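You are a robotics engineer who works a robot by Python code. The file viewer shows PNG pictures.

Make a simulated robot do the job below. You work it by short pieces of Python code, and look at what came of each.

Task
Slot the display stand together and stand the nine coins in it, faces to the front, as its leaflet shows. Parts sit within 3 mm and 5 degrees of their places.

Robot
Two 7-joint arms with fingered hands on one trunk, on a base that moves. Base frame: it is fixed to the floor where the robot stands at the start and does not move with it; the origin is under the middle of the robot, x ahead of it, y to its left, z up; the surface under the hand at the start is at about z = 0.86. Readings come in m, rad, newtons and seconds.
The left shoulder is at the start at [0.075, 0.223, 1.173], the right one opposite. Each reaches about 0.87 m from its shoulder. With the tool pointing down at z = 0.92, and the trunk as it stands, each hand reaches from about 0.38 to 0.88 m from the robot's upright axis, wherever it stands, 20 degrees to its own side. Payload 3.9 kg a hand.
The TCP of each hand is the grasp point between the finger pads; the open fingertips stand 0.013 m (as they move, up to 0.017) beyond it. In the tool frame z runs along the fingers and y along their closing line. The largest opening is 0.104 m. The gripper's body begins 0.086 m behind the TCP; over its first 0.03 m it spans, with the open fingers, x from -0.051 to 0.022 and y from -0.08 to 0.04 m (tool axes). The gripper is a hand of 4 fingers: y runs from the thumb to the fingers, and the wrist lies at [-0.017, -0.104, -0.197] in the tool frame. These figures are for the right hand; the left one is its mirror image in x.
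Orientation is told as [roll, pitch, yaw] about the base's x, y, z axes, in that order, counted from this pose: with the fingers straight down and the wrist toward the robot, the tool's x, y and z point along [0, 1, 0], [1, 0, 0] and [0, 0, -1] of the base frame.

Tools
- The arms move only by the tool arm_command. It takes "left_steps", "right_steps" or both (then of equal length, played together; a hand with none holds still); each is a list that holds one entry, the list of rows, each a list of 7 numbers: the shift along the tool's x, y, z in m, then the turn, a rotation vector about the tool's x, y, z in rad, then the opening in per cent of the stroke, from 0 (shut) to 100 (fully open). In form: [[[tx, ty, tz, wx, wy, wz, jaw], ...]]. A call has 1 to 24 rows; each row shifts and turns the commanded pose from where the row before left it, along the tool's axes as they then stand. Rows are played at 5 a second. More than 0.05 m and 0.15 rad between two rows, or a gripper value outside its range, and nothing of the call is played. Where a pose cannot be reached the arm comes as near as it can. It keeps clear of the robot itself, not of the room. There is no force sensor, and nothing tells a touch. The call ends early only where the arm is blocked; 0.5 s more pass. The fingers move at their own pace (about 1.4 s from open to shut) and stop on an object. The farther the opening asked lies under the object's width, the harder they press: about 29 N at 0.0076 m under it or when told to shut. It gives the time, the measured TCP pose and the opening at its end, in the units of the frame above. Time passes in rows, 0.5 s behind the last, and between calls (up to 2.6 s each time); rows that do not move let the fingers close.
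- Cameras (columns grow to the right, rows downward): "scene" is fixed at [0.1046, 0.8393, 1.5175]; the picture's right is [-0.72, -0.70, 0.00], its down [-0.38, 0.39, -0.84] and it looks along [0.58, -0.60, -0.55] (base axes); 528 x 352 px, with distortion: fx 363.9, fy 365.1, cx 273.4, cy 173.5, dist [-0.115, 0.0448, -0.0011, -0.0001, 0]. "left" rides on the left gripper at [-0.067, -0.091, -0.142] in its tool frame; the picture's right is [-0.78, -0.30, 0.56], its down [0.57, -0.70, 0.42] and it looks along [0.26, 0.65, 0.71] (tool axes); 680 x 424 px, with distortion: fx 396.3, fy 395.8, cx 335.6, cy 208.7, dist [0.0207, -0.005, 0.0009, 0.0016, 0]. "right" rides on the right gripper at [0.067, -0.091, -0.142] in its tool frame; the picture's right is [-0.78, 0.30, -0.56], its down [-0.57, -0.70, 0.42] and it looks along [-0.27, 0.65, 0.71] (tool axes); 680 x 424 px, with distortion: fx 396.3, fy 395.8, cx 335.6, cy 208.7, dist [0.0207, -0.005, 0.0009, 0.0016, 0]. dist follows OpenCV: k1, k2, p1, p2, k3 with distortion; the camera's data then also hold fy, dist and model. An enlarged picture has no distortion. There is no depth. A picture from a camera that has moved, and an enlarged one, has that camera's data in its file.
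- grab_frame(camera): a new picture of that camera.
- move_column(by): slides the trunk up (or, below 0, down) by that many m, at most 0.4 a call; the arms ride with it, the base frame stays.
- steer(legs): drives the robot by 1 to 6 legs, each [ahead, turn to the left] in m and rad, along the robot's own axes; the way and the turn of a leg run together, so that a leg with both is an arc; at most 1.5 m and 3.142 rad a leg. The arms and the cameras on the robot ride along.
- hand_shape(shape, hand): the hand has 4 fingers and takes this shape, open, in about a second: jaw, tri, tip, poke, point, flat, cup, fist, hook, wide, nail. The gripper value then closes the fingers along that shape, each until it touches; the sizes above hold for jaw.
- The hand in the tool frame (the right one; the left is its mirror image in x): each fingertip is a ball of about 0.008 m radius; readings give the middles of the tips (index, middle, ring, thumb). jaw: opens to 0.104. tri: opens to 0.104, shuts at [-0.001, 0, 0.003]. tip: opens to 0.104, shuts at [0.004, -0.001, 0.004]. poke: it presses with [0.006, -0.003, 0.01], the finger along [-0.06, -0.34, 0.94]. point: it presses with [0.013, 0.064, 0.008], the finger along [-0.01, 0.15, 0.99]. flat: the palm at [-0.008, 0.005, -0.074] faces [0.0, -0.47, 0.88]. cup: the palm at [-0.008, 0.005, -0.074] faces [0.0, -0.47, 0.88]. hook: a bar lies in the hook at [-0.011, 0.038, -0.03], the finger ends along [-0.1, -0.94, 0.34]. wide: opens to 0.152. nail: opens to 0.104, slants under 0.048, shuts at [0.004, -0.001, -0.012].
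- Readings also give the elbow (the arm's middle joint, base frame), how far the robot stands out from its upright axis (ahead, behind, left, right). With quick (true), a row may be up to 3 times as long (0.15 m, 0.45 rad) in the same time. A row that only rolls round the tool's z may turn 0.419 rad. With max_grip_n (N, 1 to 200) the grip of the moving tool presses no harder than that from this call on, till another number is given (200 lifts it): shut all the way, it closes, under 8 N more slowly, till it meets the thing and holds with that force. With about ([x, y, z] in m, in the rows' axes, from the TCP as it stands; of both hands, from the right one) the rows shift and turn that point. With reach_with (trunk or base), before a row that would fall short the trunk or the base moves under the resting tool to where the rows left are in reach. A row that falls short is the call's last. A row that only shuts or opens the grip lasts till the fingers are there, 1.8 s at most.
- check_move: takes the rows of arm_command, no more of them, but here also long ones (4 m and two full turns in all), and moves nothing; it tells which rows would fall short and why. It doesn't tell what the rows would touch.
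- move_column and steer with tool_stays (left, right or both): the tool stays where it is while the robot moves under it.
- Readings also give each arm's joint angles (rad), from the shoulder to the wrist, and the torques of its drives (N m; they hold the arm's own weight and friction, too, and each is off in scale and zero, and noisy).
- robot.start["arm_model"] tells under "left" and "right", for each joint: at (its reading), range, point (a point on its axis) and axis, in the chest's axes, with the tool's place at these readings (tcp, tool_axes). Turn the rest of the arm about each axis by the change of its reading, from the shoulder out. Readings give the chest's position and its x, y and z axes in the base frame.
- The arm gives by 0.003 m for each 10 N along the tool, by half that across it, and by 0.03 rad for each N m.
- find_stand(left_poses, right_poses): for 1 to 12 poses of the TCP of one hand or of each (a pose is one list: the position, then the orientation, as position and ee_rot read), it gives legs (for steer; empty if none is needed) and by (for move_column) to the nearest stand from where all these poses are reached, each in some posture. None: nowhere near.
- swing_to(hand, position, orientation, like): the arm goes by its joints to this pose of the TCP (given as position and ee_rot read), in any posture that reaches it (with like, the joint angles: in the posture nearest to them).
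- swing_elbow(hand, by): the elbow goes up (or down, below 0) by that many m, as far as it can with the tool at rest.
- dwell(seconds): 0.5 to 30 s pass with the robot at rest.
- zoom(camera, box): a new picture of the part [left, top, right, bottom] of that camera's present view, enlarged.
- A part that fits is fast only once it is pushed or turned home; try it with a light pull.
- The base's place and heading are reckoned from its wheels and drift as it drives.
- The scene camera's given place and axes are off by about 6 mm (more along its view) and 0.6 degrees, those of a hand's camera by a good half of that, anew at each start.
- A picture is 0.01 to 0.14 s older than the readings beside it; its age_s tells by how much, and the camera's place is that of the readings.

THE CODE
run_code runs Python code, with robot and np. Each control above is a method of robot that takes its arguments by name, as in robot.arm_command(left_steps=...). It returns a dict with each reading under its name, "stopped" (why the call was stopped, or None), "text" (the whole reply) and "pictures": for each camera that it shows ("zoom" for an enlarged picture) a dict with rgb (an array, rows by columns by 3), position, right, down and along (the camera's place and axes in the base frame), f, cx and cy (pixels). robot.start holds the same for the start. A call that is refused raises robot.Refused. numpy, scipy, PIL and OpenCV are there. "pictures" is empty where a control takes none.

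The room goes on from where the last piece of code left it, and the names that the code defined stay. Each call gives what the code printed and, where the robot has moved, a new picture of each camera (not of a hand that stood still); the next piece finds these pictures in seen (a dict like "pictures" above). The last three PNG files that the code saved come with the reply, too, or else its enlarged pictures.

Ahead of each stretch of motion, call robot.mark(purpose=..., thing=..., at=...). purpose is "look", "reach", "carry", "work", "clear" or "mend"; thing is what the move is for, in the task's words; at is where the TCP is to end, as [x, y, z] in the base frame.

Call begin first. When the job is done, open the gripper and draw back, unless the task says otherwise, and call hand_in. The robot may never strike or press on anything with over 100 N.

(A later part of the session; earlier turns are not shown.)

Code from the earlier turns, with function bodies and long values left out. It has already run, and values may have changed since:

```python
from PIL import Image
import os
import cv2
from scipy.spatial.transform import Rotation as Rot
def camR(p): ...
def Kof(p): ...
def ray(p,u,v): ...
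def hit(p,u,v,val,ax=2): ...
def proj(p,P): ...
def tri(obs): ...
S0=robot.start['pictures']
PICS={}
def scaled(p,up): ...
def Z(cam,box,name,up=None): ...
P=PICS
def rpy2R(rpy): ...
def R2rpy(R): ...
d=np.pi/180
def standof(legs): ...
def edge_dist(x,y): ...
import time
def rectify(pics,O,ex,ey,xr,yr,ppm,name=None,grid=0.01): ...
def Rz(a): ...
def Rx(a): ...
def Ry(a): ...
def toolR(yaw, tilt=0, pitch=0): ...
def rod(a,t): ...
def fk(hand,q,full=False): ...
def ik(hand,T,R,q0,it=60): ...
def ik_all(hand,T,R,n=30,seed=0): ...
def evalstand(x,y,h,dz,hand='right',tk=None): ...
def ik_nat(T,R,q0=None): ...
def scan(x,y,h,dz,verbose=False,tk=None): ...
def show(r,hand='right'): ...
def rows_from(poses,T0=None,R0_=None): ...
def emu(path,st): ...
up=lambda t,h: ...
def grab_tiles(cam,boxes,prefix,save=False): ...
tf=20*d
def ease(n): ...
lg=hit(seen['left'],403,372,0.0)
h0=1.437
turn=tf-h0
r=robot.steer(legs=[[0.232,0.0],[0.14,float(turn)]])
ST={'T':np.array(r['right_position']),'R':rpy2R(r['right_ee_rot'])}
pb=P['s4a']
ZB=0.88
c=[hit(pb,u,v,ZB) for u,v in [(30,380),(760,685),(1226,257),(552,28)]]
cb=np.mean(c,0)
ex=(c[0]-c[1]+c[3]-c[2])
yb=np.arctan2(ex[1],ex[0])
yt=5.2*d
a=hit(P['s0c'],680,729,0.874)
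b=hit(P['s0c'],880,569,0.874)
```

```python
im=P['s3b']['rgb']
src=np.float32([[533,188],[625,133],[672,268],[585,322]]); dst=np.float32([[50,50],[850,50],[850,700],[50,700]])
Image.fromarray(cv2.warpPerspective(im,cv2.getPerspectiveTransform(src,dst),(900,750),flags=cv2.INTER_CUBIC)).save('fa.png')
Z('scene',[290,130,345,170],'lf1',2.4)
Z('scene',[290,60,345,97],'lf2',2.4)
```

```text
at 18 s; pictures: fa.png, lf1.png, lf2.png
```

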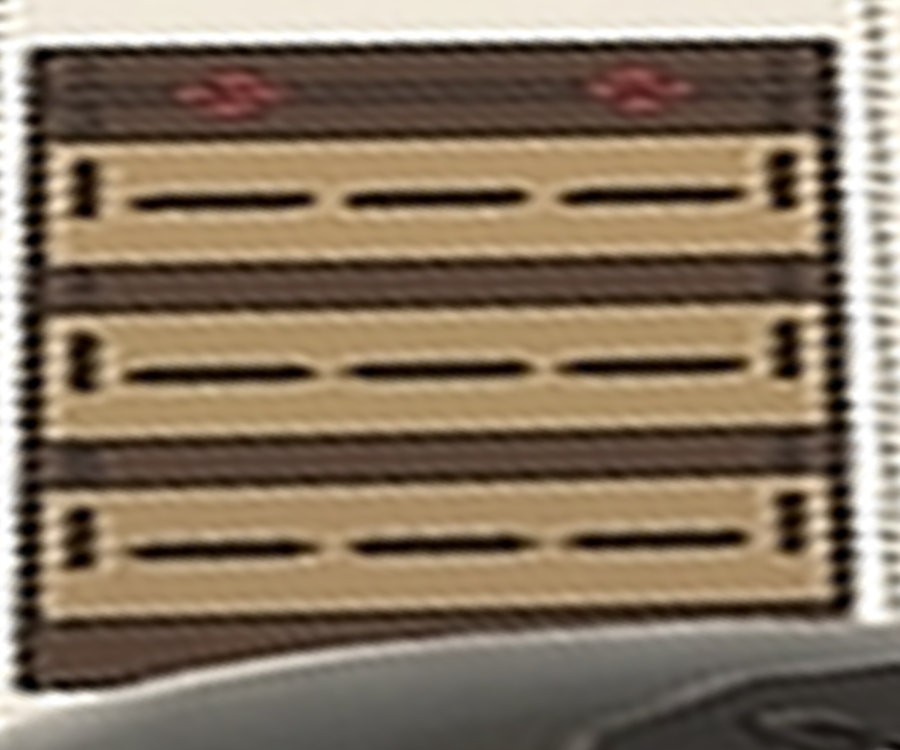

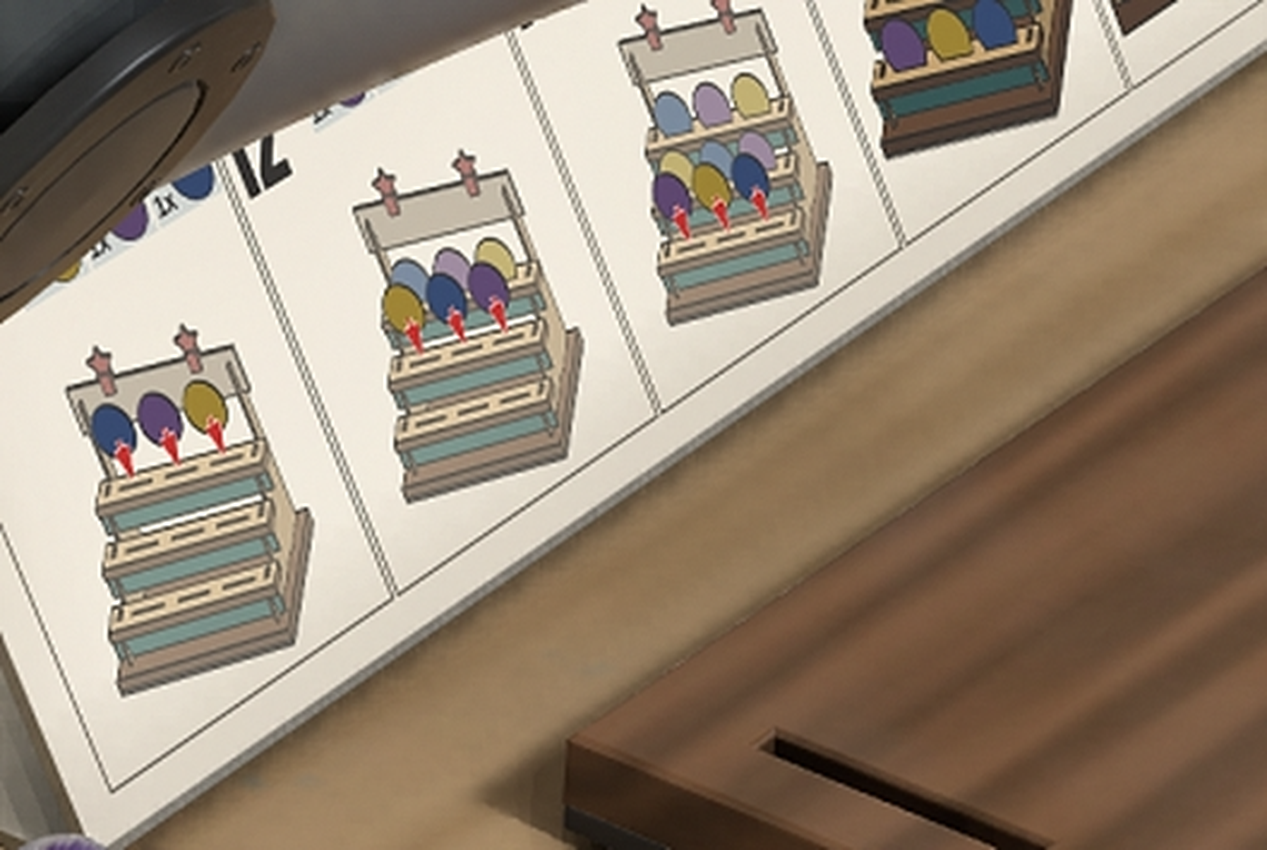

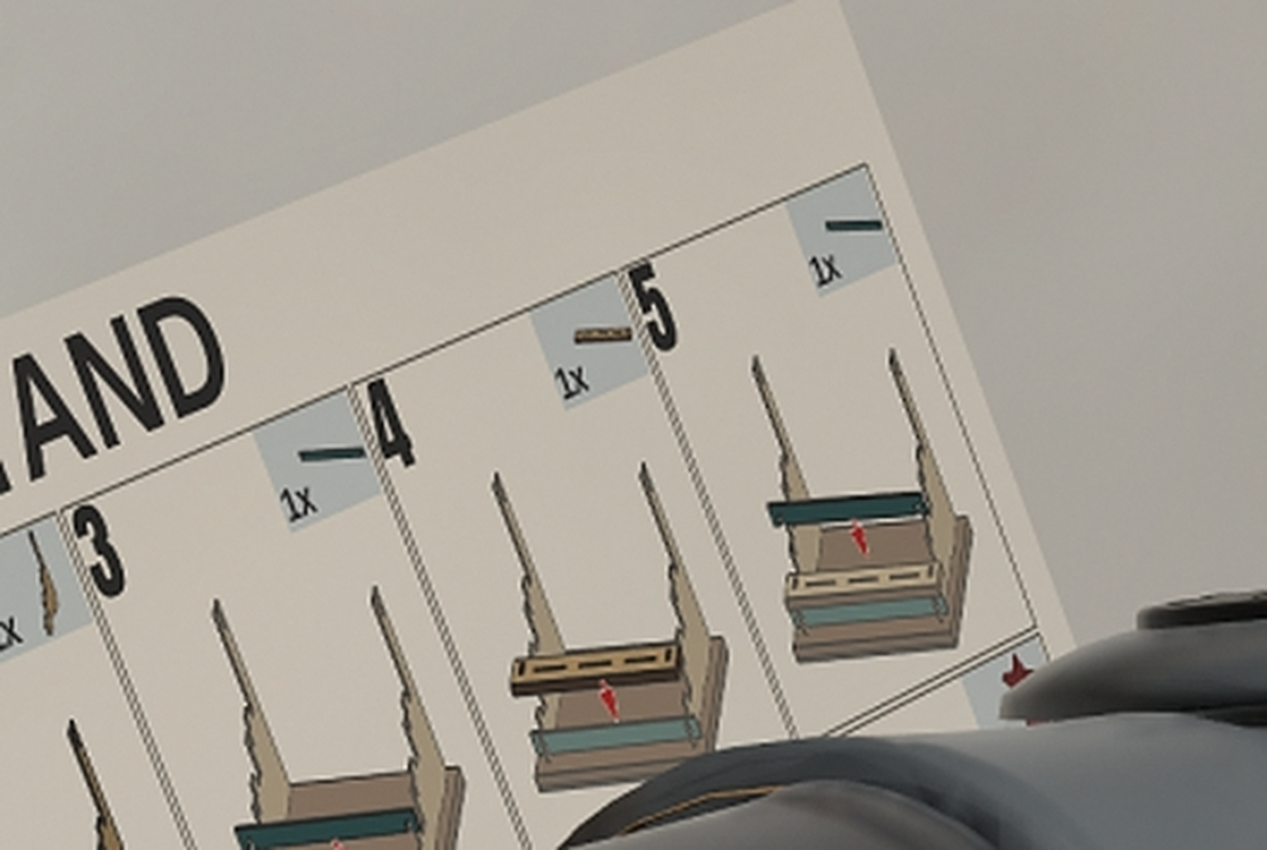

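```python
for nm in ['r0a','r1a','R1_0','r2a','R2_0']:
    p=PICS[nm]; s=p['state']; R=rpy2R(s['right_ee_rot']); T=np.array(s['right_position'])
    print(nm,R.T@(p['position']-T), np.round(Rot.from_matrix(R.T@camR(p)).as_rotvec(),4), T)
for nm in ['l0a','l1a']:
    p=PICS[nm]; s=p['state']; R=rpy2R(s['left_ee_rot']); T=np.array(s['left_position'])
    print(nm,R.T@(p['position']-T), np.round(Rot.from_matrix(R.T@camR(p)).as_rotvec(),4))
print({k:v for k,v in PICS['R2_0'].items() if k not in('rgb','state')})
print(os.cpu_count())
try:
    import numba; print('numba')
except Exception as e: print(e)
import datetime; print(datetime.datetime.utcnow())
```

```text
Traceback (most recent call last):
  File "code27", line 3, in <module>
    p=PICS[nm]; s=p['state']; R=rpy2R(s['right_ee_rot']); T=np.array(s['right_position'])
                                      ~^^^^^^^^^^^^^^^^
KeyError: 'right_ee_rot'
at 18 s; pictures: none, as the robot has not moved
```

```python
print(PICS['r2a']['state'])
rd={'r0a':(robot.start['right_position'],robot.start['right_ee_rot']),'r1a':([0.5498,0.0398,1.1194],[-0.611,0.002,1.396]),'r2a':(ST['T'],R2rpy(ST['R']))}
for nm,(T,e) in rd.items():
    p=PICS[nm]; R=rpy2R(e); T=np.array(T)
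    print(nm,R.T@(p['position']-T), np.round(Rot.from_matrix(R.T@camR(p)).as_rotvec(),4), T)
print({k:v for k,v in PICS['R2_0'].items() if k not in('rgb','state')})
print({k:v for k,v in seen['right'].items() if k not in('rgb','state')})
print(os.cpu_count())
try:
    import numba; print('numba')
except Exception as e: print(e)
```

```text
{'stopped': None, '1.74 times; it has an f, cx and cy of its own': ''}
r0a [ 0.0687 -0.0936 -0.143 ] [-0.6285  0.8201  2.4408] [ 0.5062 -0.0222  1.1838]
r1a [ 0.0675 -0.09   -0.1433] [-0.6328  0.8239  2.4362] [0.5498 0.0398 1.1194]
r2a [ 0.068  -0.0911 -0.1441] [-0.6263  0.8192  2.4383] [0.6149 0.5677 1.1187]
{'position': array([0.4957, 0.4526, 1.1976]), 'right': array([0.2553, 0.3514, 0.9007]), 'down': array([ 0.8304, -0.5569, -0.0182]), 'along': array([ 0.4953,  0.7527, -0.4339]), 'f': 1585.2, 'cx': 1336.2, 'cy': 194.9, 'age_s': 0.048, 'cam': 'right'}
{'position': array([0.4957, 0.4526, 1.1976]), 'right': array([0.2553, 0.3514, 0.9007]), 'down': array([ 0.8304, -0.5569, -0.0182]), 'along': array([ 0.4953,  0.7527, -0.4339]), 'f': 396.3, 'cx': 335.6, 'cy': 208.7, 'fy': 395.8, 'dist': array([ 0.0207, -0.005 ,  0.0009,  0.0016,  0.    ]), 'model': 'radial', 'age_s': 0.048}
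2
No module named 'numba'
at 18 s; pictures: none, as the robot has not moved
```

```python
src=r'''
import numpy as np, cv2
from PIL import Image, ImageDraw
from scipy.ndimage import gaussian_filter, map_coordinates, gaussian_filter1d
def rv(v): return cv2.Rodrigues(np.asarray(v,float).reshape(3,1))[0]
def lg(R): return cv2.Rodrigues(np.asarray(R,float))[0][:,0]
def rect(a,b,c,e): return [(a,c),(b,c),(b,e),(a,e)]
DIM=dict(
 side=dict(t=6,f=-21,r=171,b=11,h1=39,dh=34,pitch=60,n0=-14,nw=6.5,nd=12,t0=2,tw=14,th=11,p0=149,top=207,pn=156,pd=21,a1=38,b0=104,b1=152),
 riser=dict(t=4,L=265,H=22.5,S=237,nw=7.2,nd=11.5),
 header=dict(t=4,L=265,H=52,S=237,nw=7.2,nd=18,sp=69.5,sw=18,sd=4),
 shelf=dict(t=12,L=264,W=43,S=237,mw=7.5,ml=18.5,mo=5,cp=73,cl=52,cw=4.2),
 base=dict(t=12,Lx=218,Ly=276,S=237,w=8.5,a0=-70,a1=-28,b0=34,b1=86),
 coin=dict(t=3,D=68),
 star=dict(t=6,zc=30,Ro=21,Ri=9),
 foot=dict(t=16,X=16,H=20,g=5,gd=10))
def outline(kind,D):
    g=type('G',(),D)
    if kind=='side':
        p=[(0,0),(g.a1,0),(g.a1,g.b),(g.b0,g.b),(g.b0,0),(g.b1,0),(g.b1,g.b),(g.r,g.b),(g.r,g.top),(g.pn+g.nw,g.top),(g.pn+g.nw,g.top-g.pd),(g.pn,g.top-g.pd),(g.pn,g.top),(g.p0,g.top),(g.p0,g.h1+2*g.dh)]
        for k in (2,1,0):
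            o=k*g.pitch; h=g.h1+k*g.dh
            p+=[(o+g.t0+g.tw,h),(o+g.t0+g.tw,h+g.th),(o+g.t0,h+g.th),(o+g.t0,h),(o+g.n0+g.nw,h),(o+g.n0+g.nw,h-g.nd),(o+g.n0,h-g.nd),(o+g.n0,h),(o+g.f,h),(o+g.f,h-g.dh if k else g.b)]
        p+=[(0,g.b)]
        return [p],(-g.t/2,g.t/2),(0,2,1)
    if kind in('riser','header'):
        s=g.S/2;w=g.nw/2;L=g.L/2
        p=[(-L,0),(-s-w,0),(-s-w,g.nd),(-s+w,g.nd),(-s+w,0),(s-w,0),(s-w,g.nd),(s+w,g.nd),(s+w,0),(L,0),(L,g.H)]
        if kind=='header':
            for c in (g.sp,-g.sp): p+=[(c+g.sw/2,g.H),(c+g.sw/2,g.H-g.sd),(c-g.sw/2,g.H-g.sd),(c-g.sw/2,g.H)]
        p+=[(-L,g.H)]
        return [p],(-g.t/2,g.t/2),(1,2,0)
    if kind=='shelf':
        l=[rect(-g.W/2,g.W/2,-g.L/2,g.L/2)]
        for s in (-1,1): l.append(rect(g.mo-g.ml/2,g.mo+g.ml/2,s*g.S/2-g.mw/2,s*g.S/2+g.mw/2))
        for s in (-1,0,1): l.append(rect(-g.cw/2,g.cw/2,s*g.cp-g.cl/2,s*g.cp+g.cl/2))
        return l,(0,g.t),(0,1,2)
    if kind=='base':
        l=[rect(-g.Lx/2,g.Lx/2,-g.Ly/2,g.Ly/2)]
        for s in (-1,1):
            l+=[rect(g.a0,g.a1,s*g.S/2-g.w/2,s*g.S/2+g.w/2),rect(g.b0,g.b1,s*g.S/2-g.w/2,s*g.S/2+g.w/2)]
        return l,(-g.t,0),(0,1,2)
    if kind=='coin':
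        a=np.arange(48)*np.pi/24
        return [list(zip(g.D/2*np.cos(a),g.D/2*np.sin(a)))],(-g.t/2,g.t/2),(1,2,0)
    if kind=='star':
        a=np.pi/2+np.arange(10)*np.pi/5; r=np.where(np.arange(10)%2==0,g.Ro,g.Ri)
        return [list(zip(r*np.cos(a),g.zc+r*np.sin(a)))],(-g.t/2,g.t/2),(1,2,0)
    if kind=='foot':
        X=g.X/2;h=g.g/2
        return [[(-X,0),(-h,0),(-h,g.gd),(h,g.gd),(h,0),(X,0),(X,g.H),(-X,g.H)]],(-g.t/2,g.t/2),(0,2,1)
def verts(kind,D):
    loops,(w0,w1),ax=outline(kind,D); p=np.array([q for l in loops for q in l],float); n=len(p)
    V=np.zeros((2*n,3)); V[:,ax[0]]=np.tile(p[:,0],2); V[:,ax[1]]=np.tile(p[:,1],2); V[:n,ax[2]]=w0; V[n:,ax[2]]=w1
    return V/1000
def edges(kind,D):
    loops,_,_=outline(kind,D); n=sum(map(len,loops)); E=[];o=0
    for li,l in enumerate(loops):
        m=len(l)
        for i in range(m):
            a,b=o+i,o+(i+1)%m
            E.append((a+n,b+n))
            if li==0:
                E.append((a,b))
                if kind!='coin': E.append((a,a+n))
        o+=m
    return np.array(E)
_mc={}
def mask(kind,D):
    key=(kind,tuple(np.round(list(D.values()),1)))
    if key not in _mc:
        loops,w,ax=outline(kind,D); p=np.array(loops[0]); lo=p.min(0)-2; hi=p.max(0)+2
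        M=np.zeros((int((hi[1]-lo[1])*5),int((hi[0]-lo[0])*5)),np.uint8)
        for i,l in enumerate(loops): cv2.fillPoly(M,[np.round((np.array(l)-lo)*5*16).astype(np.int32)],int(i==0),shift=4)
        M=cv2.erode(M,np.ones((3,3),np.uint8)); _mc[key]=(M,lo,hi,w,ax)
    return _mc[key]
def occluded(X,C,kind,D,R,t):
    M,lo,hi,w,ax=mask(kind,D); ax=list(ax)
    a=((X-t)@R*1000)[:,ax]; c=((C-t)@R*1000)[ax]; dv=c-a; L=np.linalg.norm(dv,axis=1); dv=dv/L[:,None]
    b0=np.r_[lo,w[0]+.15]; b1=np.r_[hi,w[1]-.15]
    with np.errstate(divide='ignore',invalid='ignore'):
        s0=(b0-a)/dv; s1=(b1-a)/dv
    tn=np.maximum(np.minimum(s0,s1).max(1),0.5); tf=np.minimum(np.maximum(s0,s1).min(1),L)
    out=np.zeros(len(X),bool); k=np.where(tf>tn)[0]
    if len(k):
        s=tn[k,None]+(tf-tn)[k,None]*np.linspace(0,1,24)**1.5
        q=((a[k,None,:2]+s[...,None]*dv[k,None,:2]-lo)*5+.5).astype(int)
        out[k]=M[np.clip(q[...,1],0,M.shape[0]-1),np.clip(q[...,0],0,M.shape[1]-1)].any(1)
    return out
def capocc(X,C,A,B,r):
    out=np.zeros(len(X),bool); dv=C-X; L=np.linalg.norm(dv,axis=1); dv=dv/L[:,None]
    for s in np.linspace(0,1,max(2,int(np.linalg.norm(B-A)/r*2)+1)):
        p=A+(B-A)*s-X; tt=np.clip((p*dv).sum(1),0,L); out|=np.linalg.norm(p-tt[:,None]*dv,axis=1)<r
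    return out
def pj(p,Rc,C,X):
    Y=(X-C)@Rc; z=np.maximum(Y[:,2],1e-3)
    return np.stack([Y[:,0]/z*p['f']+p['cx'],Y[:,1]/z*p.get('fy',p['f'])+p['cy']],1)
'''
open('/workdir/runs/start0/mdl.py','w').write(src); exec(src)

# ---- variables: poses with priors
POSE={}   # name -> dict(R,t,R0,t0,sig(6) in the frame Rs)
def setpose(n,R,t,sig,Rs=None):
    POSE[n]=dict(R=np.array(R,float),t=np.array(t,float),R0=np.array(R,float),t0=np.array(t,float),sig=np.array(sig,float),Rs=np.eye(3) if Rs is None else Rs)
def comp(chain):
    R=np.eye(3);t=np.zeros(3)
    for n in chain:
        p=POSE[n]; t=t+R@p['t']; R=R@p['R']
    return R,t
DIM0={k:dict(v) for k,v in DIM.items()}
VIEW={}  # name -> dict(pic,chain,objs=[(kind,chain)],caps,polys,obs,pts)
def view(name,chain,objs,caps=(),polys=(),occ=(),filt=None):
    p=PICS[name]; up=p['rgb'].shape[1]/(528 if p['cam']=='scene' else 680)
    VIEW[name]=dict(pic=p,chain=chain,objs=list(objs),occ=list(occ),caps=list(caps),polys=list(polys),obs={},up=up,filt=filt,pts=[])
PALM=np.array([(440,110),(480,95),(560,115),(690,160),(690,430),(262,430),(290,372),(322,355),(335,315),(368,290),(385,255),(430,205),(440,185)],float)
def palm_poly(p):
    full=S0['right']; pp=PALM.copy()
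    if p['cam']=='left': pp[:,0]=671.2-pp[:,0]
    q=cv2.undistortPoints(pp[None],Kof(full),np.array(full['dist']))[0] if False else cv2.undistortPoints(pp.reshape(-1,1,2),Kof(full),np.array(full['dist']))[:,0]
    return q*p['f']+[p['cx'],p['cy']]
def samples(v,ob,step=7):
    kind,ch=ob; p=v['pic']; Rc,C=comp(v['chain']); R,t=comp(ch); V=verts(kind,DIM[kind]); E=edges(kind,DIM[kind])
    uv=pj(p,Rc,C,V@R.T+t); I=[];S=[]
    for a,b in E:
        L=np.linalg.norm(V[a]-V[b]); lp=min(np.linalg.norm(uv[a]-uv[b]),6000)
        if lp<3: continue
        m=0 if kind=='coin' else min(0.0018/L,0.4); n=max(1,int(lp*(1-2*m)/(step*v['up'])))
        if L>0.06: n=max(n//2,1)
        S+=list(m+(1-2*m)*(np.arange(n)+.5)/n); I+=[(a,b)]*n
    if not I: return None
    I=np.array(I);S=np.array(S); Xl=V[I[:,0]]*(1-S[:,None])+V[I[:,1]]*S[:,None]; X=Xl@R.T+t
    u=pj(p,Rc,C,X); H,W=p['rgb'].shape[:2]
    ok=(u[:,0]>6)&(u[:,1]>6)&(u[:,0]<W-7)&(u[:,1]<H-7)&(((X-C)@Rc)[:,2]>0.03)
    if v['filt']: ok&=v['filt'](ob,Xl*1000,X)
    I,S,X,u=I[ok],S[ok],X[ok],u[ok]
    if not len(I): return None
    ok=np.ones(len(I),bool)
    for k2,c2 in v['objs']+v['occ']: ok&=~occluded(X,C,k2,DIM[k2],*comp(c2))
    for A,B,r in v['caps']: ok&=~capocc(X,C,np.array(A),np.array(B),r)
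    for pl in v['polys']:
        pl=np.array(pl,np.float32); ok&=np.array([cv2.pointPolygonTest(pl,(float(a),float(b)),False)<0 for a,b in u])
    I,S,X,u=I[ok],S[ok],X[ok],u[ok]
    if not len(I): return None
    dv=(V[I[:,1]]-V[I[:,0]])@R.T; dv/=np.linalg.norm(dv,axis=1)[:,None]
    tg=pj(p,Rc,C,X+dv*1e-4)-u; tg/=np.linalg.norm(tg,axis=1)[:,None]
    return I,S,u,np.stack([-tg[:,1],tg[:,0]],1)
def profile(v,u,n,W):
    if 'sm' not in v: v['sm']=cv2.GaussianBlur(np.sqrt(v['pic']['rgb'].astype(np.float32)+10)*16,(0,0),0.7*v['up'])
    st=0.5*v['up']; ss=np.arange(-W,W+st/2,st); tg=np.stack([n[:,1],-n[:,0]],1); acc=0
    for o in (-2,0,2):
        q=(u+tg*o*v['up'])[:,None]+n[:,None]*ss[None,:,None]
        acc=acc+cv2.remap(v['sm'],q[...,0].astype(np.float32),q[...,1].astype(np.float32),cv2.INTER_LINEAR,borderMode=cv2.BORDER_REPLICATE)/3
    g=np.linalg.norm(gaussian_filter1d(acc,1.2,axis=1,order=1),axis=2)*2
    return ss,g
def measure(name,W=4,shift=0,thr=3.0,only=None):
    v=VIEW[name]; out={}
    for ob in v['objs']:
        if only and ob[1][-1] not in only: continue
        s=samples(v,ob)
        if s is None: v['obs'].pop(ob,None); continue
        I,S,u,n=s; sh=np.zeros(2); up=v['up']
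        if shift and len(u)>8:
            ss,g=profile(v,u,n,shift*up*1.45); g=np.sqrt(np.minimum(g,25))
            gr=np.arange(-shift,shift+.1,1)*up; G=np.array([(a,b) for a in gr for b in gr])
            idx=np.clip(np.round((n@G.T-ss[0])/(ss[1]-ss[0])).astype(int),0,len(ss)-1)
            sc=np.take_along_axis(g,idx,1).mean(0)-0.1*(G**2).sum(1)/(shift*up)**2; sh=G[sc.argmax()]; u=u+sh
        ss,g=profile(v,u,n,(W+1)*up)
        pk=(g[:,1:-1]>=g[:,:-2])&(g[:,1:-1]>g[:,2:]); sc=g[:,1:-1]*pk*np.exp(-0.5*(ss[1:-1]/(0.8*W*up))**2)
        j=sc.argmax(1)+1; ar=np.arange(len(j)); y0,y1,y2=g[ar,j-1],g[ar,j],g[ar,j+1]
        off=ss[j]+0.5*(y0-y2)/np.minimum(y0-2*y1+y2,-1e-6)*(ss[1]-ss[0]); ok=(sc.max(1)>0)&(y1>thr)
        if ok.sum()<3: v['obs'].pop(ob,None); continue
        w=np.clip(y1/10,0.35,1)
        v['obs'][ob]=(I[ok],S[ok],(u+n*off[:,None])[ok],n[ok],w[ok]); out[ob[1][-1]]=(int(ok.sum()),tuple(np.round(sh/up).astype(int).tolist()))
    return out
def _res(v,ob,o,Vc=None):
    I,S,u,n,w=o; V=verts(ob[0],DIM[ob[0]]) if Vc is None else Vc; R,t=comp(ob[1]); Rc,C=comp(v['chain'])
    X=(V[I[:,0]]*(1-S[:,None])+V[I[:,1]]*S[:,None])@R.T+t
    return ((pj(v['pic'],Rc,C,X)-u)*n).sum(1)/v['up']
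def _apply(n,dx):
    p=POSE[n]; p['t']=p['t']+p['Rs']@dx[:3]; p['R']=rv(p['Rs']@dx[3:])@p['R']
EXTRA=[]  # (function -> weighted residual vector, [pose names], [dim kinds])
def solve(views,free,dims=(),iters=4,c=0.8,extra=(),verbose=True,cov=False):
    idx={n:6*i for i,n in enumerate(free)}; di={k:6*len(free)+i for i,k in enumerate(dims)}; N=6*len(free)+len(dims)
    def jac(f,names,kinds):
        r=f(); cols=[];J=[]
        for n in dict.fromkeys(names):
            if n in idx:
                p=POSE[n]; R_,t_=p['R'],p['t']
                for k in range(6):
                    e=np.zeros(6); e[k]=1e-6; _apply(n,e); J.append((f()-r)/1e-6); cols.append(idx[n]+k); p['R'],p['t']=R_,t_
        for (kd,key),j in di.items():
            if kd in kinds:
                DIM[kd][key]+=1e-3; J.append((f(True)-r)/1e-3); DIM[kd][key]-=1e-3; cols.append(j)
        return r,(np.array(J).T if J else None),cols
    for it in range(iters):
        H=np.zeros((N,N));g=np.zeros(N);st={}
        for nm in views:
            v=VIEW[nm]
            for ob,o in v['obs'].items():
                Vc=verts(ob[0],DIM[ob[0]])
                r,J,cols=jac(lambda fresh=False:_res(v,ob,o,None if fresh else Vc),list(v['chain'])+list(ob[1]),[ob[0]])
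                st.setdefault(nm,[]).append(r)
                if J is None: continue
                cc=max(c,np.median(np.abs(r))*1.2); w=o[4]**2/(1+(r/cc)**2)/1.5**2*v.get('w',1)
                H[np.ix_(cols,cols)]+=J.T@(J*w[:,None]); g[cols]+=J.T@(r*w)
            for (ch,Xl,uv) in v['pts']:
                def f(fresh=False):
                    R,t=comp(ch); return (pj(v['pic'],*comp(v['chain']),(R@Xl+t)[None])[0]-uv)/v['up']*2
                r,J,cols=jac(f,list(v['chain'])+list(ch),[])
                if J is not None: H[np.ix_(cols,cols)]+=J.T@J; g[cols]+=J.T@r
        for f,names,kinds in extra:
            r,J,cols=jac(lambda fresh=False:np.atleast_1d(f()),names,kinds)
            if J is not None: H[np.ix_(cols,cols)]+=J.T@J; g[cols]+=J.T@r
        for n,i in idx.items():
            p=POSE[n]; e=np.r_[p['Rs'].T@(p['t']-p['t0']),p['Rs'].T@lg(p['R']@p['R0'].T)]; w=1/p['sig']**2
            H[i:i+6,i:i+6]+=np.diag(w); g[i:i+6]+=w*e
        for (kd,key),j in di.items():
            s=max(1.0,0.01*abs(DIM0[kd][key])); H[j,j]+=1/s**2; g[j]+=(DIM[kd][key]-DIM0[kd][key])/s**2
        dx=-np.linalg.solve(H,g)
        for n,i in idx.items(): _apply(n,dx[i:i+6])
        for (kd,key),j in di.items(): DIM[kd][key]+=dx[j]
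    if verbose: print({k:(sum(map(len,x)),round(float(np.median(np.abs(np.concatenate(x)))),2)) for k,x in st.items()})
    if cov:
        Cv=np.sqrt(np.diag(np.linalg.inv(H))); return {n:np.r_[Cv[i:i+3]*1000,np.degrees(Cv[i+3:i+6])].round(2) for n,i in idx.items()}
def overlay(name,out=None,up=None,extra=()):
    v=VIEW[name]; im=v['pic']['rgb']; k=up or max(1,1200/im.shape[1]); I=cv2.resize(im,None,fx=k,fy=k,interpolation=cv2.INTER_CUBIC)
    for col,obs in (((0,255,0),v['objs']),((255,0,255),extra)):
      for ob in obs:
        s=samples(v,ob,2.5)
        if s is None: continue
        for q in (s[2]+.5)*k-.5: cv2.circle(I,(int(q[0]*16),int(q[1]*16)),14,col,-1,cv2.LINE_AA,4)
    Image.fromarray(I).save((out or 'ov_'+name)+'.png')
def pp(*names):
    for n in names:
        R,t=comp(n) if isinstance(n,(list,tuple)) else (POSE[n]['R'],POSE[n]['t'])
        print(n,np.round(t*1000,1),np.round(Rot.from_matrix(R).as_euler('xyz',degrees=True),2))
print('ok')
```

```text
ok
at 18 s; pictures: none, as the robot has not moved
```

```python
mm=1e-3
setpose('old',np.eye(3),[0,0,0],[.02,.02,1e-5,1e-5,1e-5,.03])
setpose('scam',camR(S0['scene']),S0['scene']['position'],[.006]*3+[.01]*3)
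Rtc=rv(np.mean([[-0.6285,0.8201,2.4408],[-0.6328,0.8239,2.4362],[-0.6263,0.8192,2.4383]],0))
setpose('heR',Rtc,[0.0675,-0.091,-0.1428],[.003]*3+[.006]*3)
Mx=np.diag([-1,1,1.])
setpose('heL',Mx@Rtc@Mx,[-0.0675,-0.091,-0.1428],[.003]*3+[.006]*3)
SSIG=[.0006]*3+[.0012]*3
def station(n,T,e): setpose(n,rpy2R(e),T,SSIG)
station('0R',*rd['r0a']); station('1R',*rd['r1a']); station('2R',*rd['r2a'])
station('0L',robot.start['left_position'],robot.start['left_ee_rot']); station('1L',[0.4618,0.3926,1.164],[0.001,0.001,0])
# parts live in the old (start) frame, through 'tray'
setpose('tray',np.eye(3),[0,0,0],[1e-6,1e-6,.01,1e-6,1e-6,1e-6])
Rt=Rz(yt); FLAT=[.01,.01,1e-4,5e-4,5e-4,.03]; 
setpose('sideA',Rz(5.1*d),np.array([0.7094,0.6251,0.874])-Rt[:,1]*0.003,[.01,.01,1e-4,.02,5e-4,.03],Rt)
setpose('sideB',Rz(5.3*d),np.array([0.7135,0.5807,0.874])-Rt[:,1]*0.003,[.01,.01,1e-4,.02,5e-4,.03],Rt)
o=np.array([0.765,0.46,0.874])
setpose('shA',Rz(94.7*d),o+Rt@[.010,.0695,0],FLAT); setpose('shB',Rz(-84.9*d),o+Rt@[.0105,-.0175,0],FLAT); setpose('shC',Rz(95.2*d),o+Rt@[-.012,-.0705,0],FLAT)
for n,(u,v_) in {'ri1':(680,729),'ri2':(748,674),'ri3':(814,620),'hdr':(880,569)}.items():
    a=hit(P['s0c'],u,v_,0.874); setpose(n,Rz(95.2*d),a+Rt@[.1325,-.002,0],[.01,.01,1e-4,.02,5e-4,.03],Rt)
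setpose('base',Rz(3.36*d),[0.628,-0.148,0.877],[.02,.02,.01,1e-4,1e-4,.03])
def O(kind,n): return (kind,('old','tray',n))
TRAY=[O('side','sideA'),O('side','sideB'),O('shelf','shA'),O('shelf','shB'),O('shelf','shC'),O('riser','ri1'),O('riser','ri2'),O('riser','ri3'),O('header','hdr')]
BASE=('base',('old','base'))
def trayfilt(ob,Xl,X):
    k=ob[0]
    if k=='side': return (Xl[:,2]>27)|(Xl[:,0]<-10)|((Xl[:,0]>60)&(Xl[:,0]<95))
    if k in('riser','header'): return ~((Xl[:,2]<10)&(np.abs(np.abs(Xl[:,1])-72)<25))&~((k=='header')&(Xl[:,2]<30)&(Xl[:,0]<0)&(np.abs(Xl[:,1])<110))
    return np.ones(len(Xl),bool)
def handcaps(chain,tips,mirror=False):
    R,t=comp(chain); s=-1 if mirror else 1; out=[]
    mcp=[[0.008*s,0.027,-0.078],[-0.015*s,0.03,-0.08],[-0.038*s,0.027,-0.08],[0.0,-0.062,-0.075]]
    for i,(m_,tp) in enumerate(zip(mcp,tips)):
        m_=np.array(m_);tp=np.array(tp); mid=(m_+tp)/2+[0,0.012 if i<3 else -0.008,0]
        out+=[(R@m_+t,R@mid+t,0.015),(R@mid+t,R@tp+t,0.013)]
    return out
tipsR=robot.start['right_fingertips']; tipsL=robot.start['left_fingertips']
SC=('old','scam')
for n in ['s1a','s1b','s1c']: view(n,SC,TRAY[:4],filt=trayfilt)
for n in ['S1_0','S1_1','S1_2','S1_3']: view(n,SC,TRAY,filt=trayfilt)
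view('s4a',SC,[BASE])
for n in ['r0a','r0b']: view(n,('old','0R','heR'),TRAY[5:]+[BASE],caps=handcaps(('old','0R'),tipsR),polys=[palm_poly(PICS[n])],filt=trayfilt)
for n in ['r1a','R1_0','R1_1','R1_2']: view(n,('old','1R','heR'),TRAY,caps=handcaps(('old','1R'),tipsR),polys=[palm_poly(PICS[n])],filt=trayfilt)
for n in ['r2a']: view(n,('2R','heR'),TRAY[:3],caps=handcaps(('2R',),tipsR),polys=[palm_poly(PICS[n])],filt=trayfilt)
view('l0a',('old','0L','heL'),TRAY[3:],caps=handcaps(('old','0L'),tipsL,True),polys=[palm_poly(PICS['l0a'])],filt=trayfilt)
for n in ['L1_0','L1_1','L1_2','L1_3']: view(n,('old','1L','heL'),TRAY[3:],caps=handcaps(('old','1L'),tipsL,True),polys=[palm_poly(PICS[n])],filt=trayfilt)
overlay('r1a');overlay('r2a');overlay('s1a')
```

```text
at 18 s; pictures: ov_r1a.png, ov_r2a.png, ov_s1a.png
```

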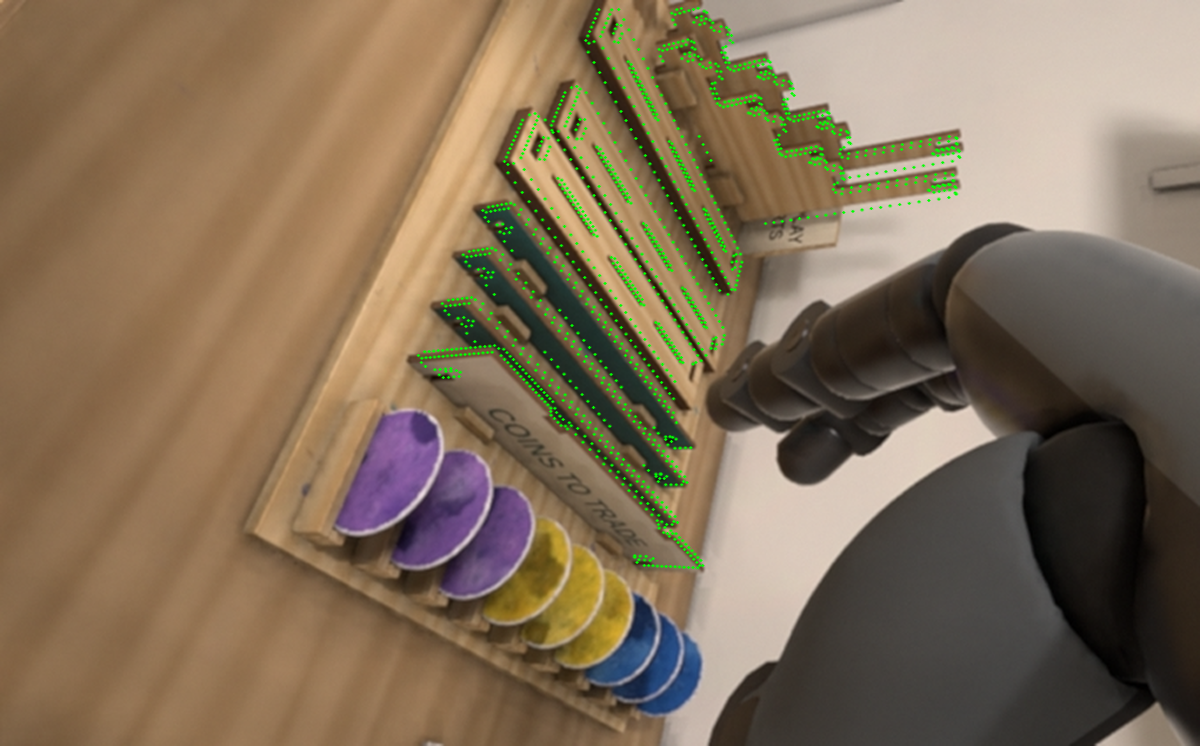

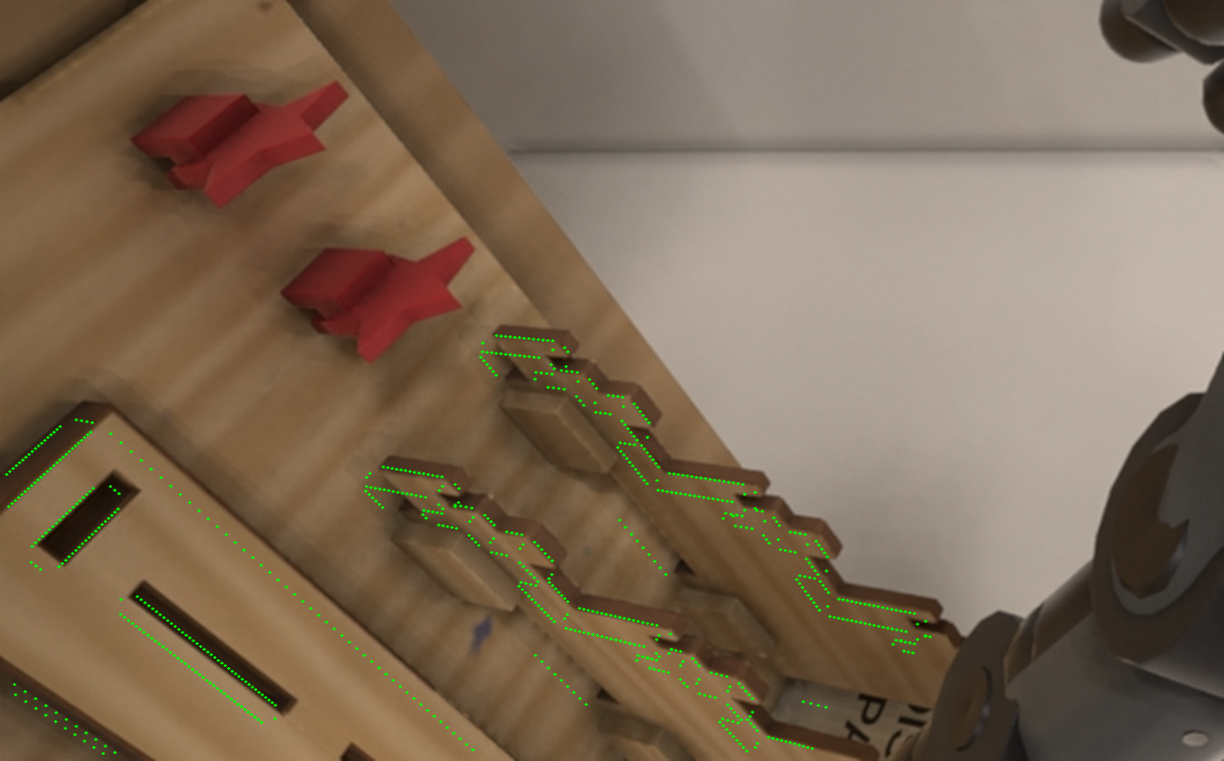

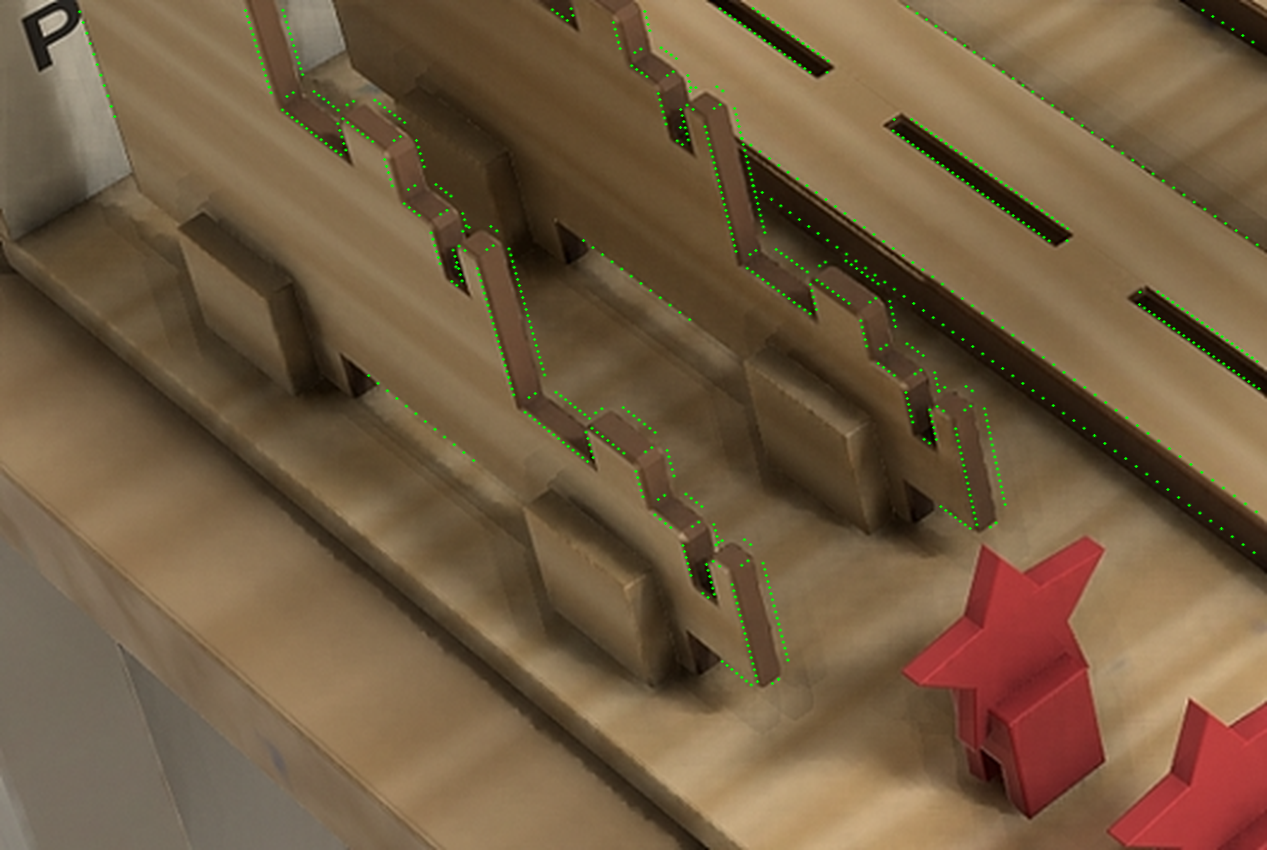

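```python
DIM['side']['t']=DIM0['side']['t']=4.2
for n in('sideA','sideB'): POSE[n]['t']+=Rt[:,1]*0.0009; POSE[n]['t0']=POSE[n]['t'].copy()
DIM['shelf']['t']=DIM0['shelf']['t']=11
ALLV=list(VIEW)
FREE=['old','scam','heR','heL','0R','1R','2R','0L','1L','tray','sideA','sideB','shA','shB','shC','ri1','ri2','ri3','hdr','base']
DIMS=[('side',k) for k in DIM['side'] if k not in('a1','b0','b1')]+[(kd,k) for kd in('riser','header','shelf','base') for k in DIM[kd]]
t0=time.time()
for n in ALLV: print(n,measure(n,W=3,shift=16 if VIEW[n]['pic']['cam']!='scene' or n=='s4a' else 5))
solve(ALLV,FREE,iters=4,c=2)
print(time.time()-t0)
for W,sh in ((3,3),(2.5,0),(2,0)):
    for n in ALLV: measure(n,W=W,shift=sh)
    solve(ALLV,FREE,DIMS,iters=3)
print(time.time()-t0)
pp(*FREE)
for k in DIM: print(k,{a:round(float(b),1) for a,b in DIM[k].items()})
overlay('R1_0');overlay('r2a');overlay('L1_1')
```

```text
s1a {'sideA': (112, (1, 0)), 'sideB': (80, (0, 0)), 'shA': (102, (-1, -1))}
s1b {'sideA': (128, (1, 1)), 'sideB': (146, (3, 2)), 'shA': (88, (-1, -1)), 'shB': (34, (-3, 1))}
s1c {'sideA': (70, (1, 0)), 'sideB': (94, (2, 0))}
S1_0 {'shB': (24, (0, -2)), 'shC': (112, (-1, -1)), 'ri1': (87, (-2, 2)), 'ri2': (91, (0, 2)), 'ri3': (77, (-1, 2)), 'hdr': (94, (-2, 2))}
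S1_1 {'shC': (4, (0, 0)), 'ri1': (38, (0, 3)), 'ri2': (66, (0, 2)), 'ri3': (73, (-1, 2)), 'hdr': (130, (-1, 2))}
S1_2 {'sideB': (40, (0, 0)), 'shA': (106, (0, -1)), 'shB': (221, (0, -1)), 'shC': (159, (-1, -1)), 'ri1': (30, (-2, 2)), 'ri2': (6, (0, 0))}
S1_3 {'shA': (86, (-2, -1)), 'shB': (158, (-1, -2)), 'shC': (152, (-1, -1)), 'ri1': (36, (-2, 2)), 'ri2': (4, (0, 0))}
s4a {'base': (197, (1, 1))}
r0a {'ri1': (23, (11, -5)), 'ri2': (40, (9, -2)), 'ri3': (71, (3, 2)), 'hdr': (99, (4, 2)), 'base': (20, (7, -3))}
r0b {'base': (97, (8, -2))}
r1a {'sideA': (79, (-1, -4)), 'sideB': (112, (-1, -2)), 'shA': (79, (-2, -4)), 'shB': (65, (-2, -3)), 'shC': (79, (-3, -3)), 'ri1': (46, (-3, -1)), 'ri2': (50, (-2, 2)), 'ri3': (39, (-6, 1)), 'hdr': (73, (-2, 2))}
R1_0 {'sideA': (225, (-2, -10)), 'sideB': (235, (-4, -8)), 'shA': (135, (0, -4)), 'shB': (16, (-2, -3))}
R1_1 {'sideA': (45, (-2, -11)), 'sideB': (101, (-6, -9)), 'shA': (194, (1, -2)), 'shB': (147, (-6, -8)), 'shC': (154, (-9, -7)), 'ri1': (49, (-12, -4)), 'ri2': (33, (-16, 0))}
R1_2 {'shA': (24, (0, 3)), 'shB': (65, (1, 1)), 'shC': (117, (1, 5)), 'ri1': (82, (-3, 5)), 'ri2': (106, (-3, 8)), 'ri3': (51, (10, -11)), 'hdr': (122, (-6, 10))}
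r2a {'sideA': (99, (5, -8)), 'sideB': (80, (6, -7)), 'shA': (85, (9, -6))}
l0a {'shB': (82, (-4, -6)), 'shC': (119, (-3, -7)), 'ri1': (53, (-1, -4)), 'ri2': (55, (-3, -8)), 'ri3': (57, (-1, -7)), 'hdr': (77, (0, -7))}
L1_0 {'shB': (128, (-9, -12)), 'shC': (173, (-7, -13)), 'ri1': (104, (-2, -8)), 'ri2': (69, (4, -8)), 'ri3': (36, (5, -6))}
L1_1 {'shB': (164, (-8, -10)), 'shC': (151, (-4, -8)), 'ri1': (33, (0, -5)), 'ri2': (19, (9, 2))}
L1_2 {'ri1': (33, (-5, -12)), 'ri2': (48, (4, -9)), 'ri3': (73, (3, -12)), 'hdr': (137, (5, -12))}
L1_3 {'ri1': (34, (-2, -7)), 'ri2': (61, (4, -8)), 'ri3': (76, (6, -9)), 'hdr': (86, (5, -12))}
{'s1a': (294, 0.53), 's1b': (396, 0.53), 's1c': (164, 0.9), 'S1_0': (485, 0.56), 'S1_1': (311, 0.94), 'S1_2': (562, 0.5), 'S1_3': (436, 0.49), 's4a': (197, 0.73), 'r0a': (253, 1.63), 'r0b': (97, 1.21), 'r1a': (622, 0.78), 'R1_0': (611, 0.95), 'R1_1': (723, 0.68), 'R1_2': (567, 1.36), 'r2a': (264, 0.54), 'l0a': (443, 0.48), 'L1_0': (510, 0.27), 'L1_1': (367, 0.3), 'L1_2': (291, 0.71), 'L1_3': (257, 0.98)}
3.1724767684936523
{'s1a': (300, 0.32), 's1b': (398, 0.25), 's1c': (162, 0.24), 'S1_0': (486, 0.29), 'S1_1': (308, 0.49), 'S1_2': (563, 0.23), 'S1_3': (440, 0.21), 's4a': (198, 0.32), 'r0a': (257, 1.02), 'r0b': (113, 0.45), 'r1a': (604, 0.51), 'R1_0': (610, 0.31), 'R1_1': (723, 0.34), 'R1_2': (533, 0.59), 'r2a': (273, 0.27), 'l0a': (437, 0.37), 'L1_0': (506, 0.17), 'L1_1': (351, 0.17), 'L1_2': (326, 0.54), 'L1_3': (254, 0.54)}
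{'s1a': (300, 0.29), 's1b': (395, 0.22), 's1c': (167, 0.19), 'S1_0': (485, 0.23), 'S1_1': (302, 0.36), 'S1_2': (562, 0.22), 'S1_3': (444, 0.18), 's4a': (198, 0.29), 'r0a': (253, 0.52), 'r0b': (115, 0.41), 'r1a': (621, 0.48), 'R1_0': (615, 0.28), 'R1_1': (733, 0.29), 'R1_2': (536, 0.47), 'r2a': (272, 0.23), 'l0a': (443, 0.33), 'L1_0': (520, 0.15), 'L1_1': (360, 0.19), 'L1_2': (326, 0.56), 'L1_3': (258, 0.49)}
{'s1a': (298, 0.28), 's1b': (395, 0.2), 's1c': (169, 0.19), 'S1_0': (484, 0.18), 'S1_1': (307, 0.26), 'S1_2': (562, 0.22), 'S1_3': (445, 0.18), 's4a': (198, 0.28), 'r0a': (254, 0.38), 'r0b': (112, 0.36), 'r1a': (624, 0.47), 'R1_0': (618, 0.28), 'R1_1': (736, 0.28), 'R1_2': (561, 0.46), 'r2a': (271, 0.22), 'l0a': (443, 0.32), 'L1_0': (517, 0.18), 'L1_1': (361, 0.22), 'L1_2': (326, 0.55), 'L1_3': (258, 0.69)}
9.668040037155151
old [ 4.6  5.8 -0. ] [-0.    0.    0.29]
scam [  99.9  836.8 1522.2] [-122.89    0.01 -136.04]
heR [  63.9  -90.2 -139.4] [ 30.76  33.6  159.43]
heL [ -72.8  -91.4 -139. ] [  30.91  -33.7  -159.19]
0R [ 506.   -21.9 1183.6] [-179.96    0.04   89.93]
1R [ 550.1   40.  1119.6] [-179.86   35.    170.14]
2R [ 614.9  567.7 1118.8] [ 179.93   35.02 -169.43]
0L [ 462.9  392.7 1064.2] [-179.94   -0.04   89.99]
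1L [ 462.5  392.5 1163.3] [-179.95   -0.08   90.01]
tray [-0.  -0.   1.4] [-0.  0. -0.]
sideA [709.6 616.6 874. ] [ 0.11 -0.01  5.22]
sideB [713.5 572.3 874. ] [ 0.08 -0.    5.2 ]
shA [769.  523.6 874. ] [ 0.01 -0.01 94.43]
shB [777.5 436.  873.9] [ -0.01   0.   -84.97]
shC [759.4 380.9 873.9] [ 0.   -0.02 95.11]
ri1 [765.3 323.8 874.1] [-0.   -0.44 95.11]
ri2 [768.5 289.2 874. ] [-0.01 -0.1  95.09]
ri3 [769.9 255.  874.1] [ 0.01 -0.48 94.94]
hdr [774.8 220.2 874. ] [-0.01  0.35 95.08]
base [ 622.2 -151.3  884.3] [ 0.   -0.    2.99]
side {'t': 4.8, 'f': -20.5, 'r': 170.5, 'b': 12.2, 'h1': 39.2, 'dh': 34.7, 'pitch': 59.4, 'n0': -14.5, 'nw': 6.9, 'nd': 11.9, 't0': 1.5, 'tw': 14.4, 'th': 10.9, 'p0': 149.9, 'top': 209.8, 'pn': 156.6, 'pd': 21.8, 'a1': 38.0, 'b0': 104.0, 'b1': 152.0}
riser {'t': 4.4, 'L': 267.8, 'H': 22.6, 'S': 238.5, 'nw': 6.6, 'nd': 11.4}
header {'t': 4.6, 'L': 266.5, 'H': 52.8, 'S': 238.0, 'nw': 6.3, 'nd': 17.7, 'sp': 69.4, 'sw': 17.4, 'sd': 4.6}
shelf {'t': 13.0, 'L': 265.6, 'W': 43.5, 'S': 237.7, 'mw': 7.7, 'ml': 18.0, 'mo': 4.8, 'cp': 73.3, 'cl': 52.5, 'cw': 4.0}
base {'t': 12.6, 'Lx': 219.2, 'Ly': 276.8, 'S': 236.0, 'w': 5.9, 'a0': -70.4, 'a1': -28.3, 'b0': 33.7, 'b1': 85.8}
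coin {'t': 3.0, 'D': 68.0}
star {'t': 6.0, 'zc': 30.0, 'Ro': 21.0, 'Ri': 9.0}
foot {'t': 16.0, 'X': 16.0, 'H': 20.0, 'g': 5.0, 'gd': 10.0}
at 18 s; pictures: ov_R1_0.png, ov_r2a.png, ov_L1_1.png
```

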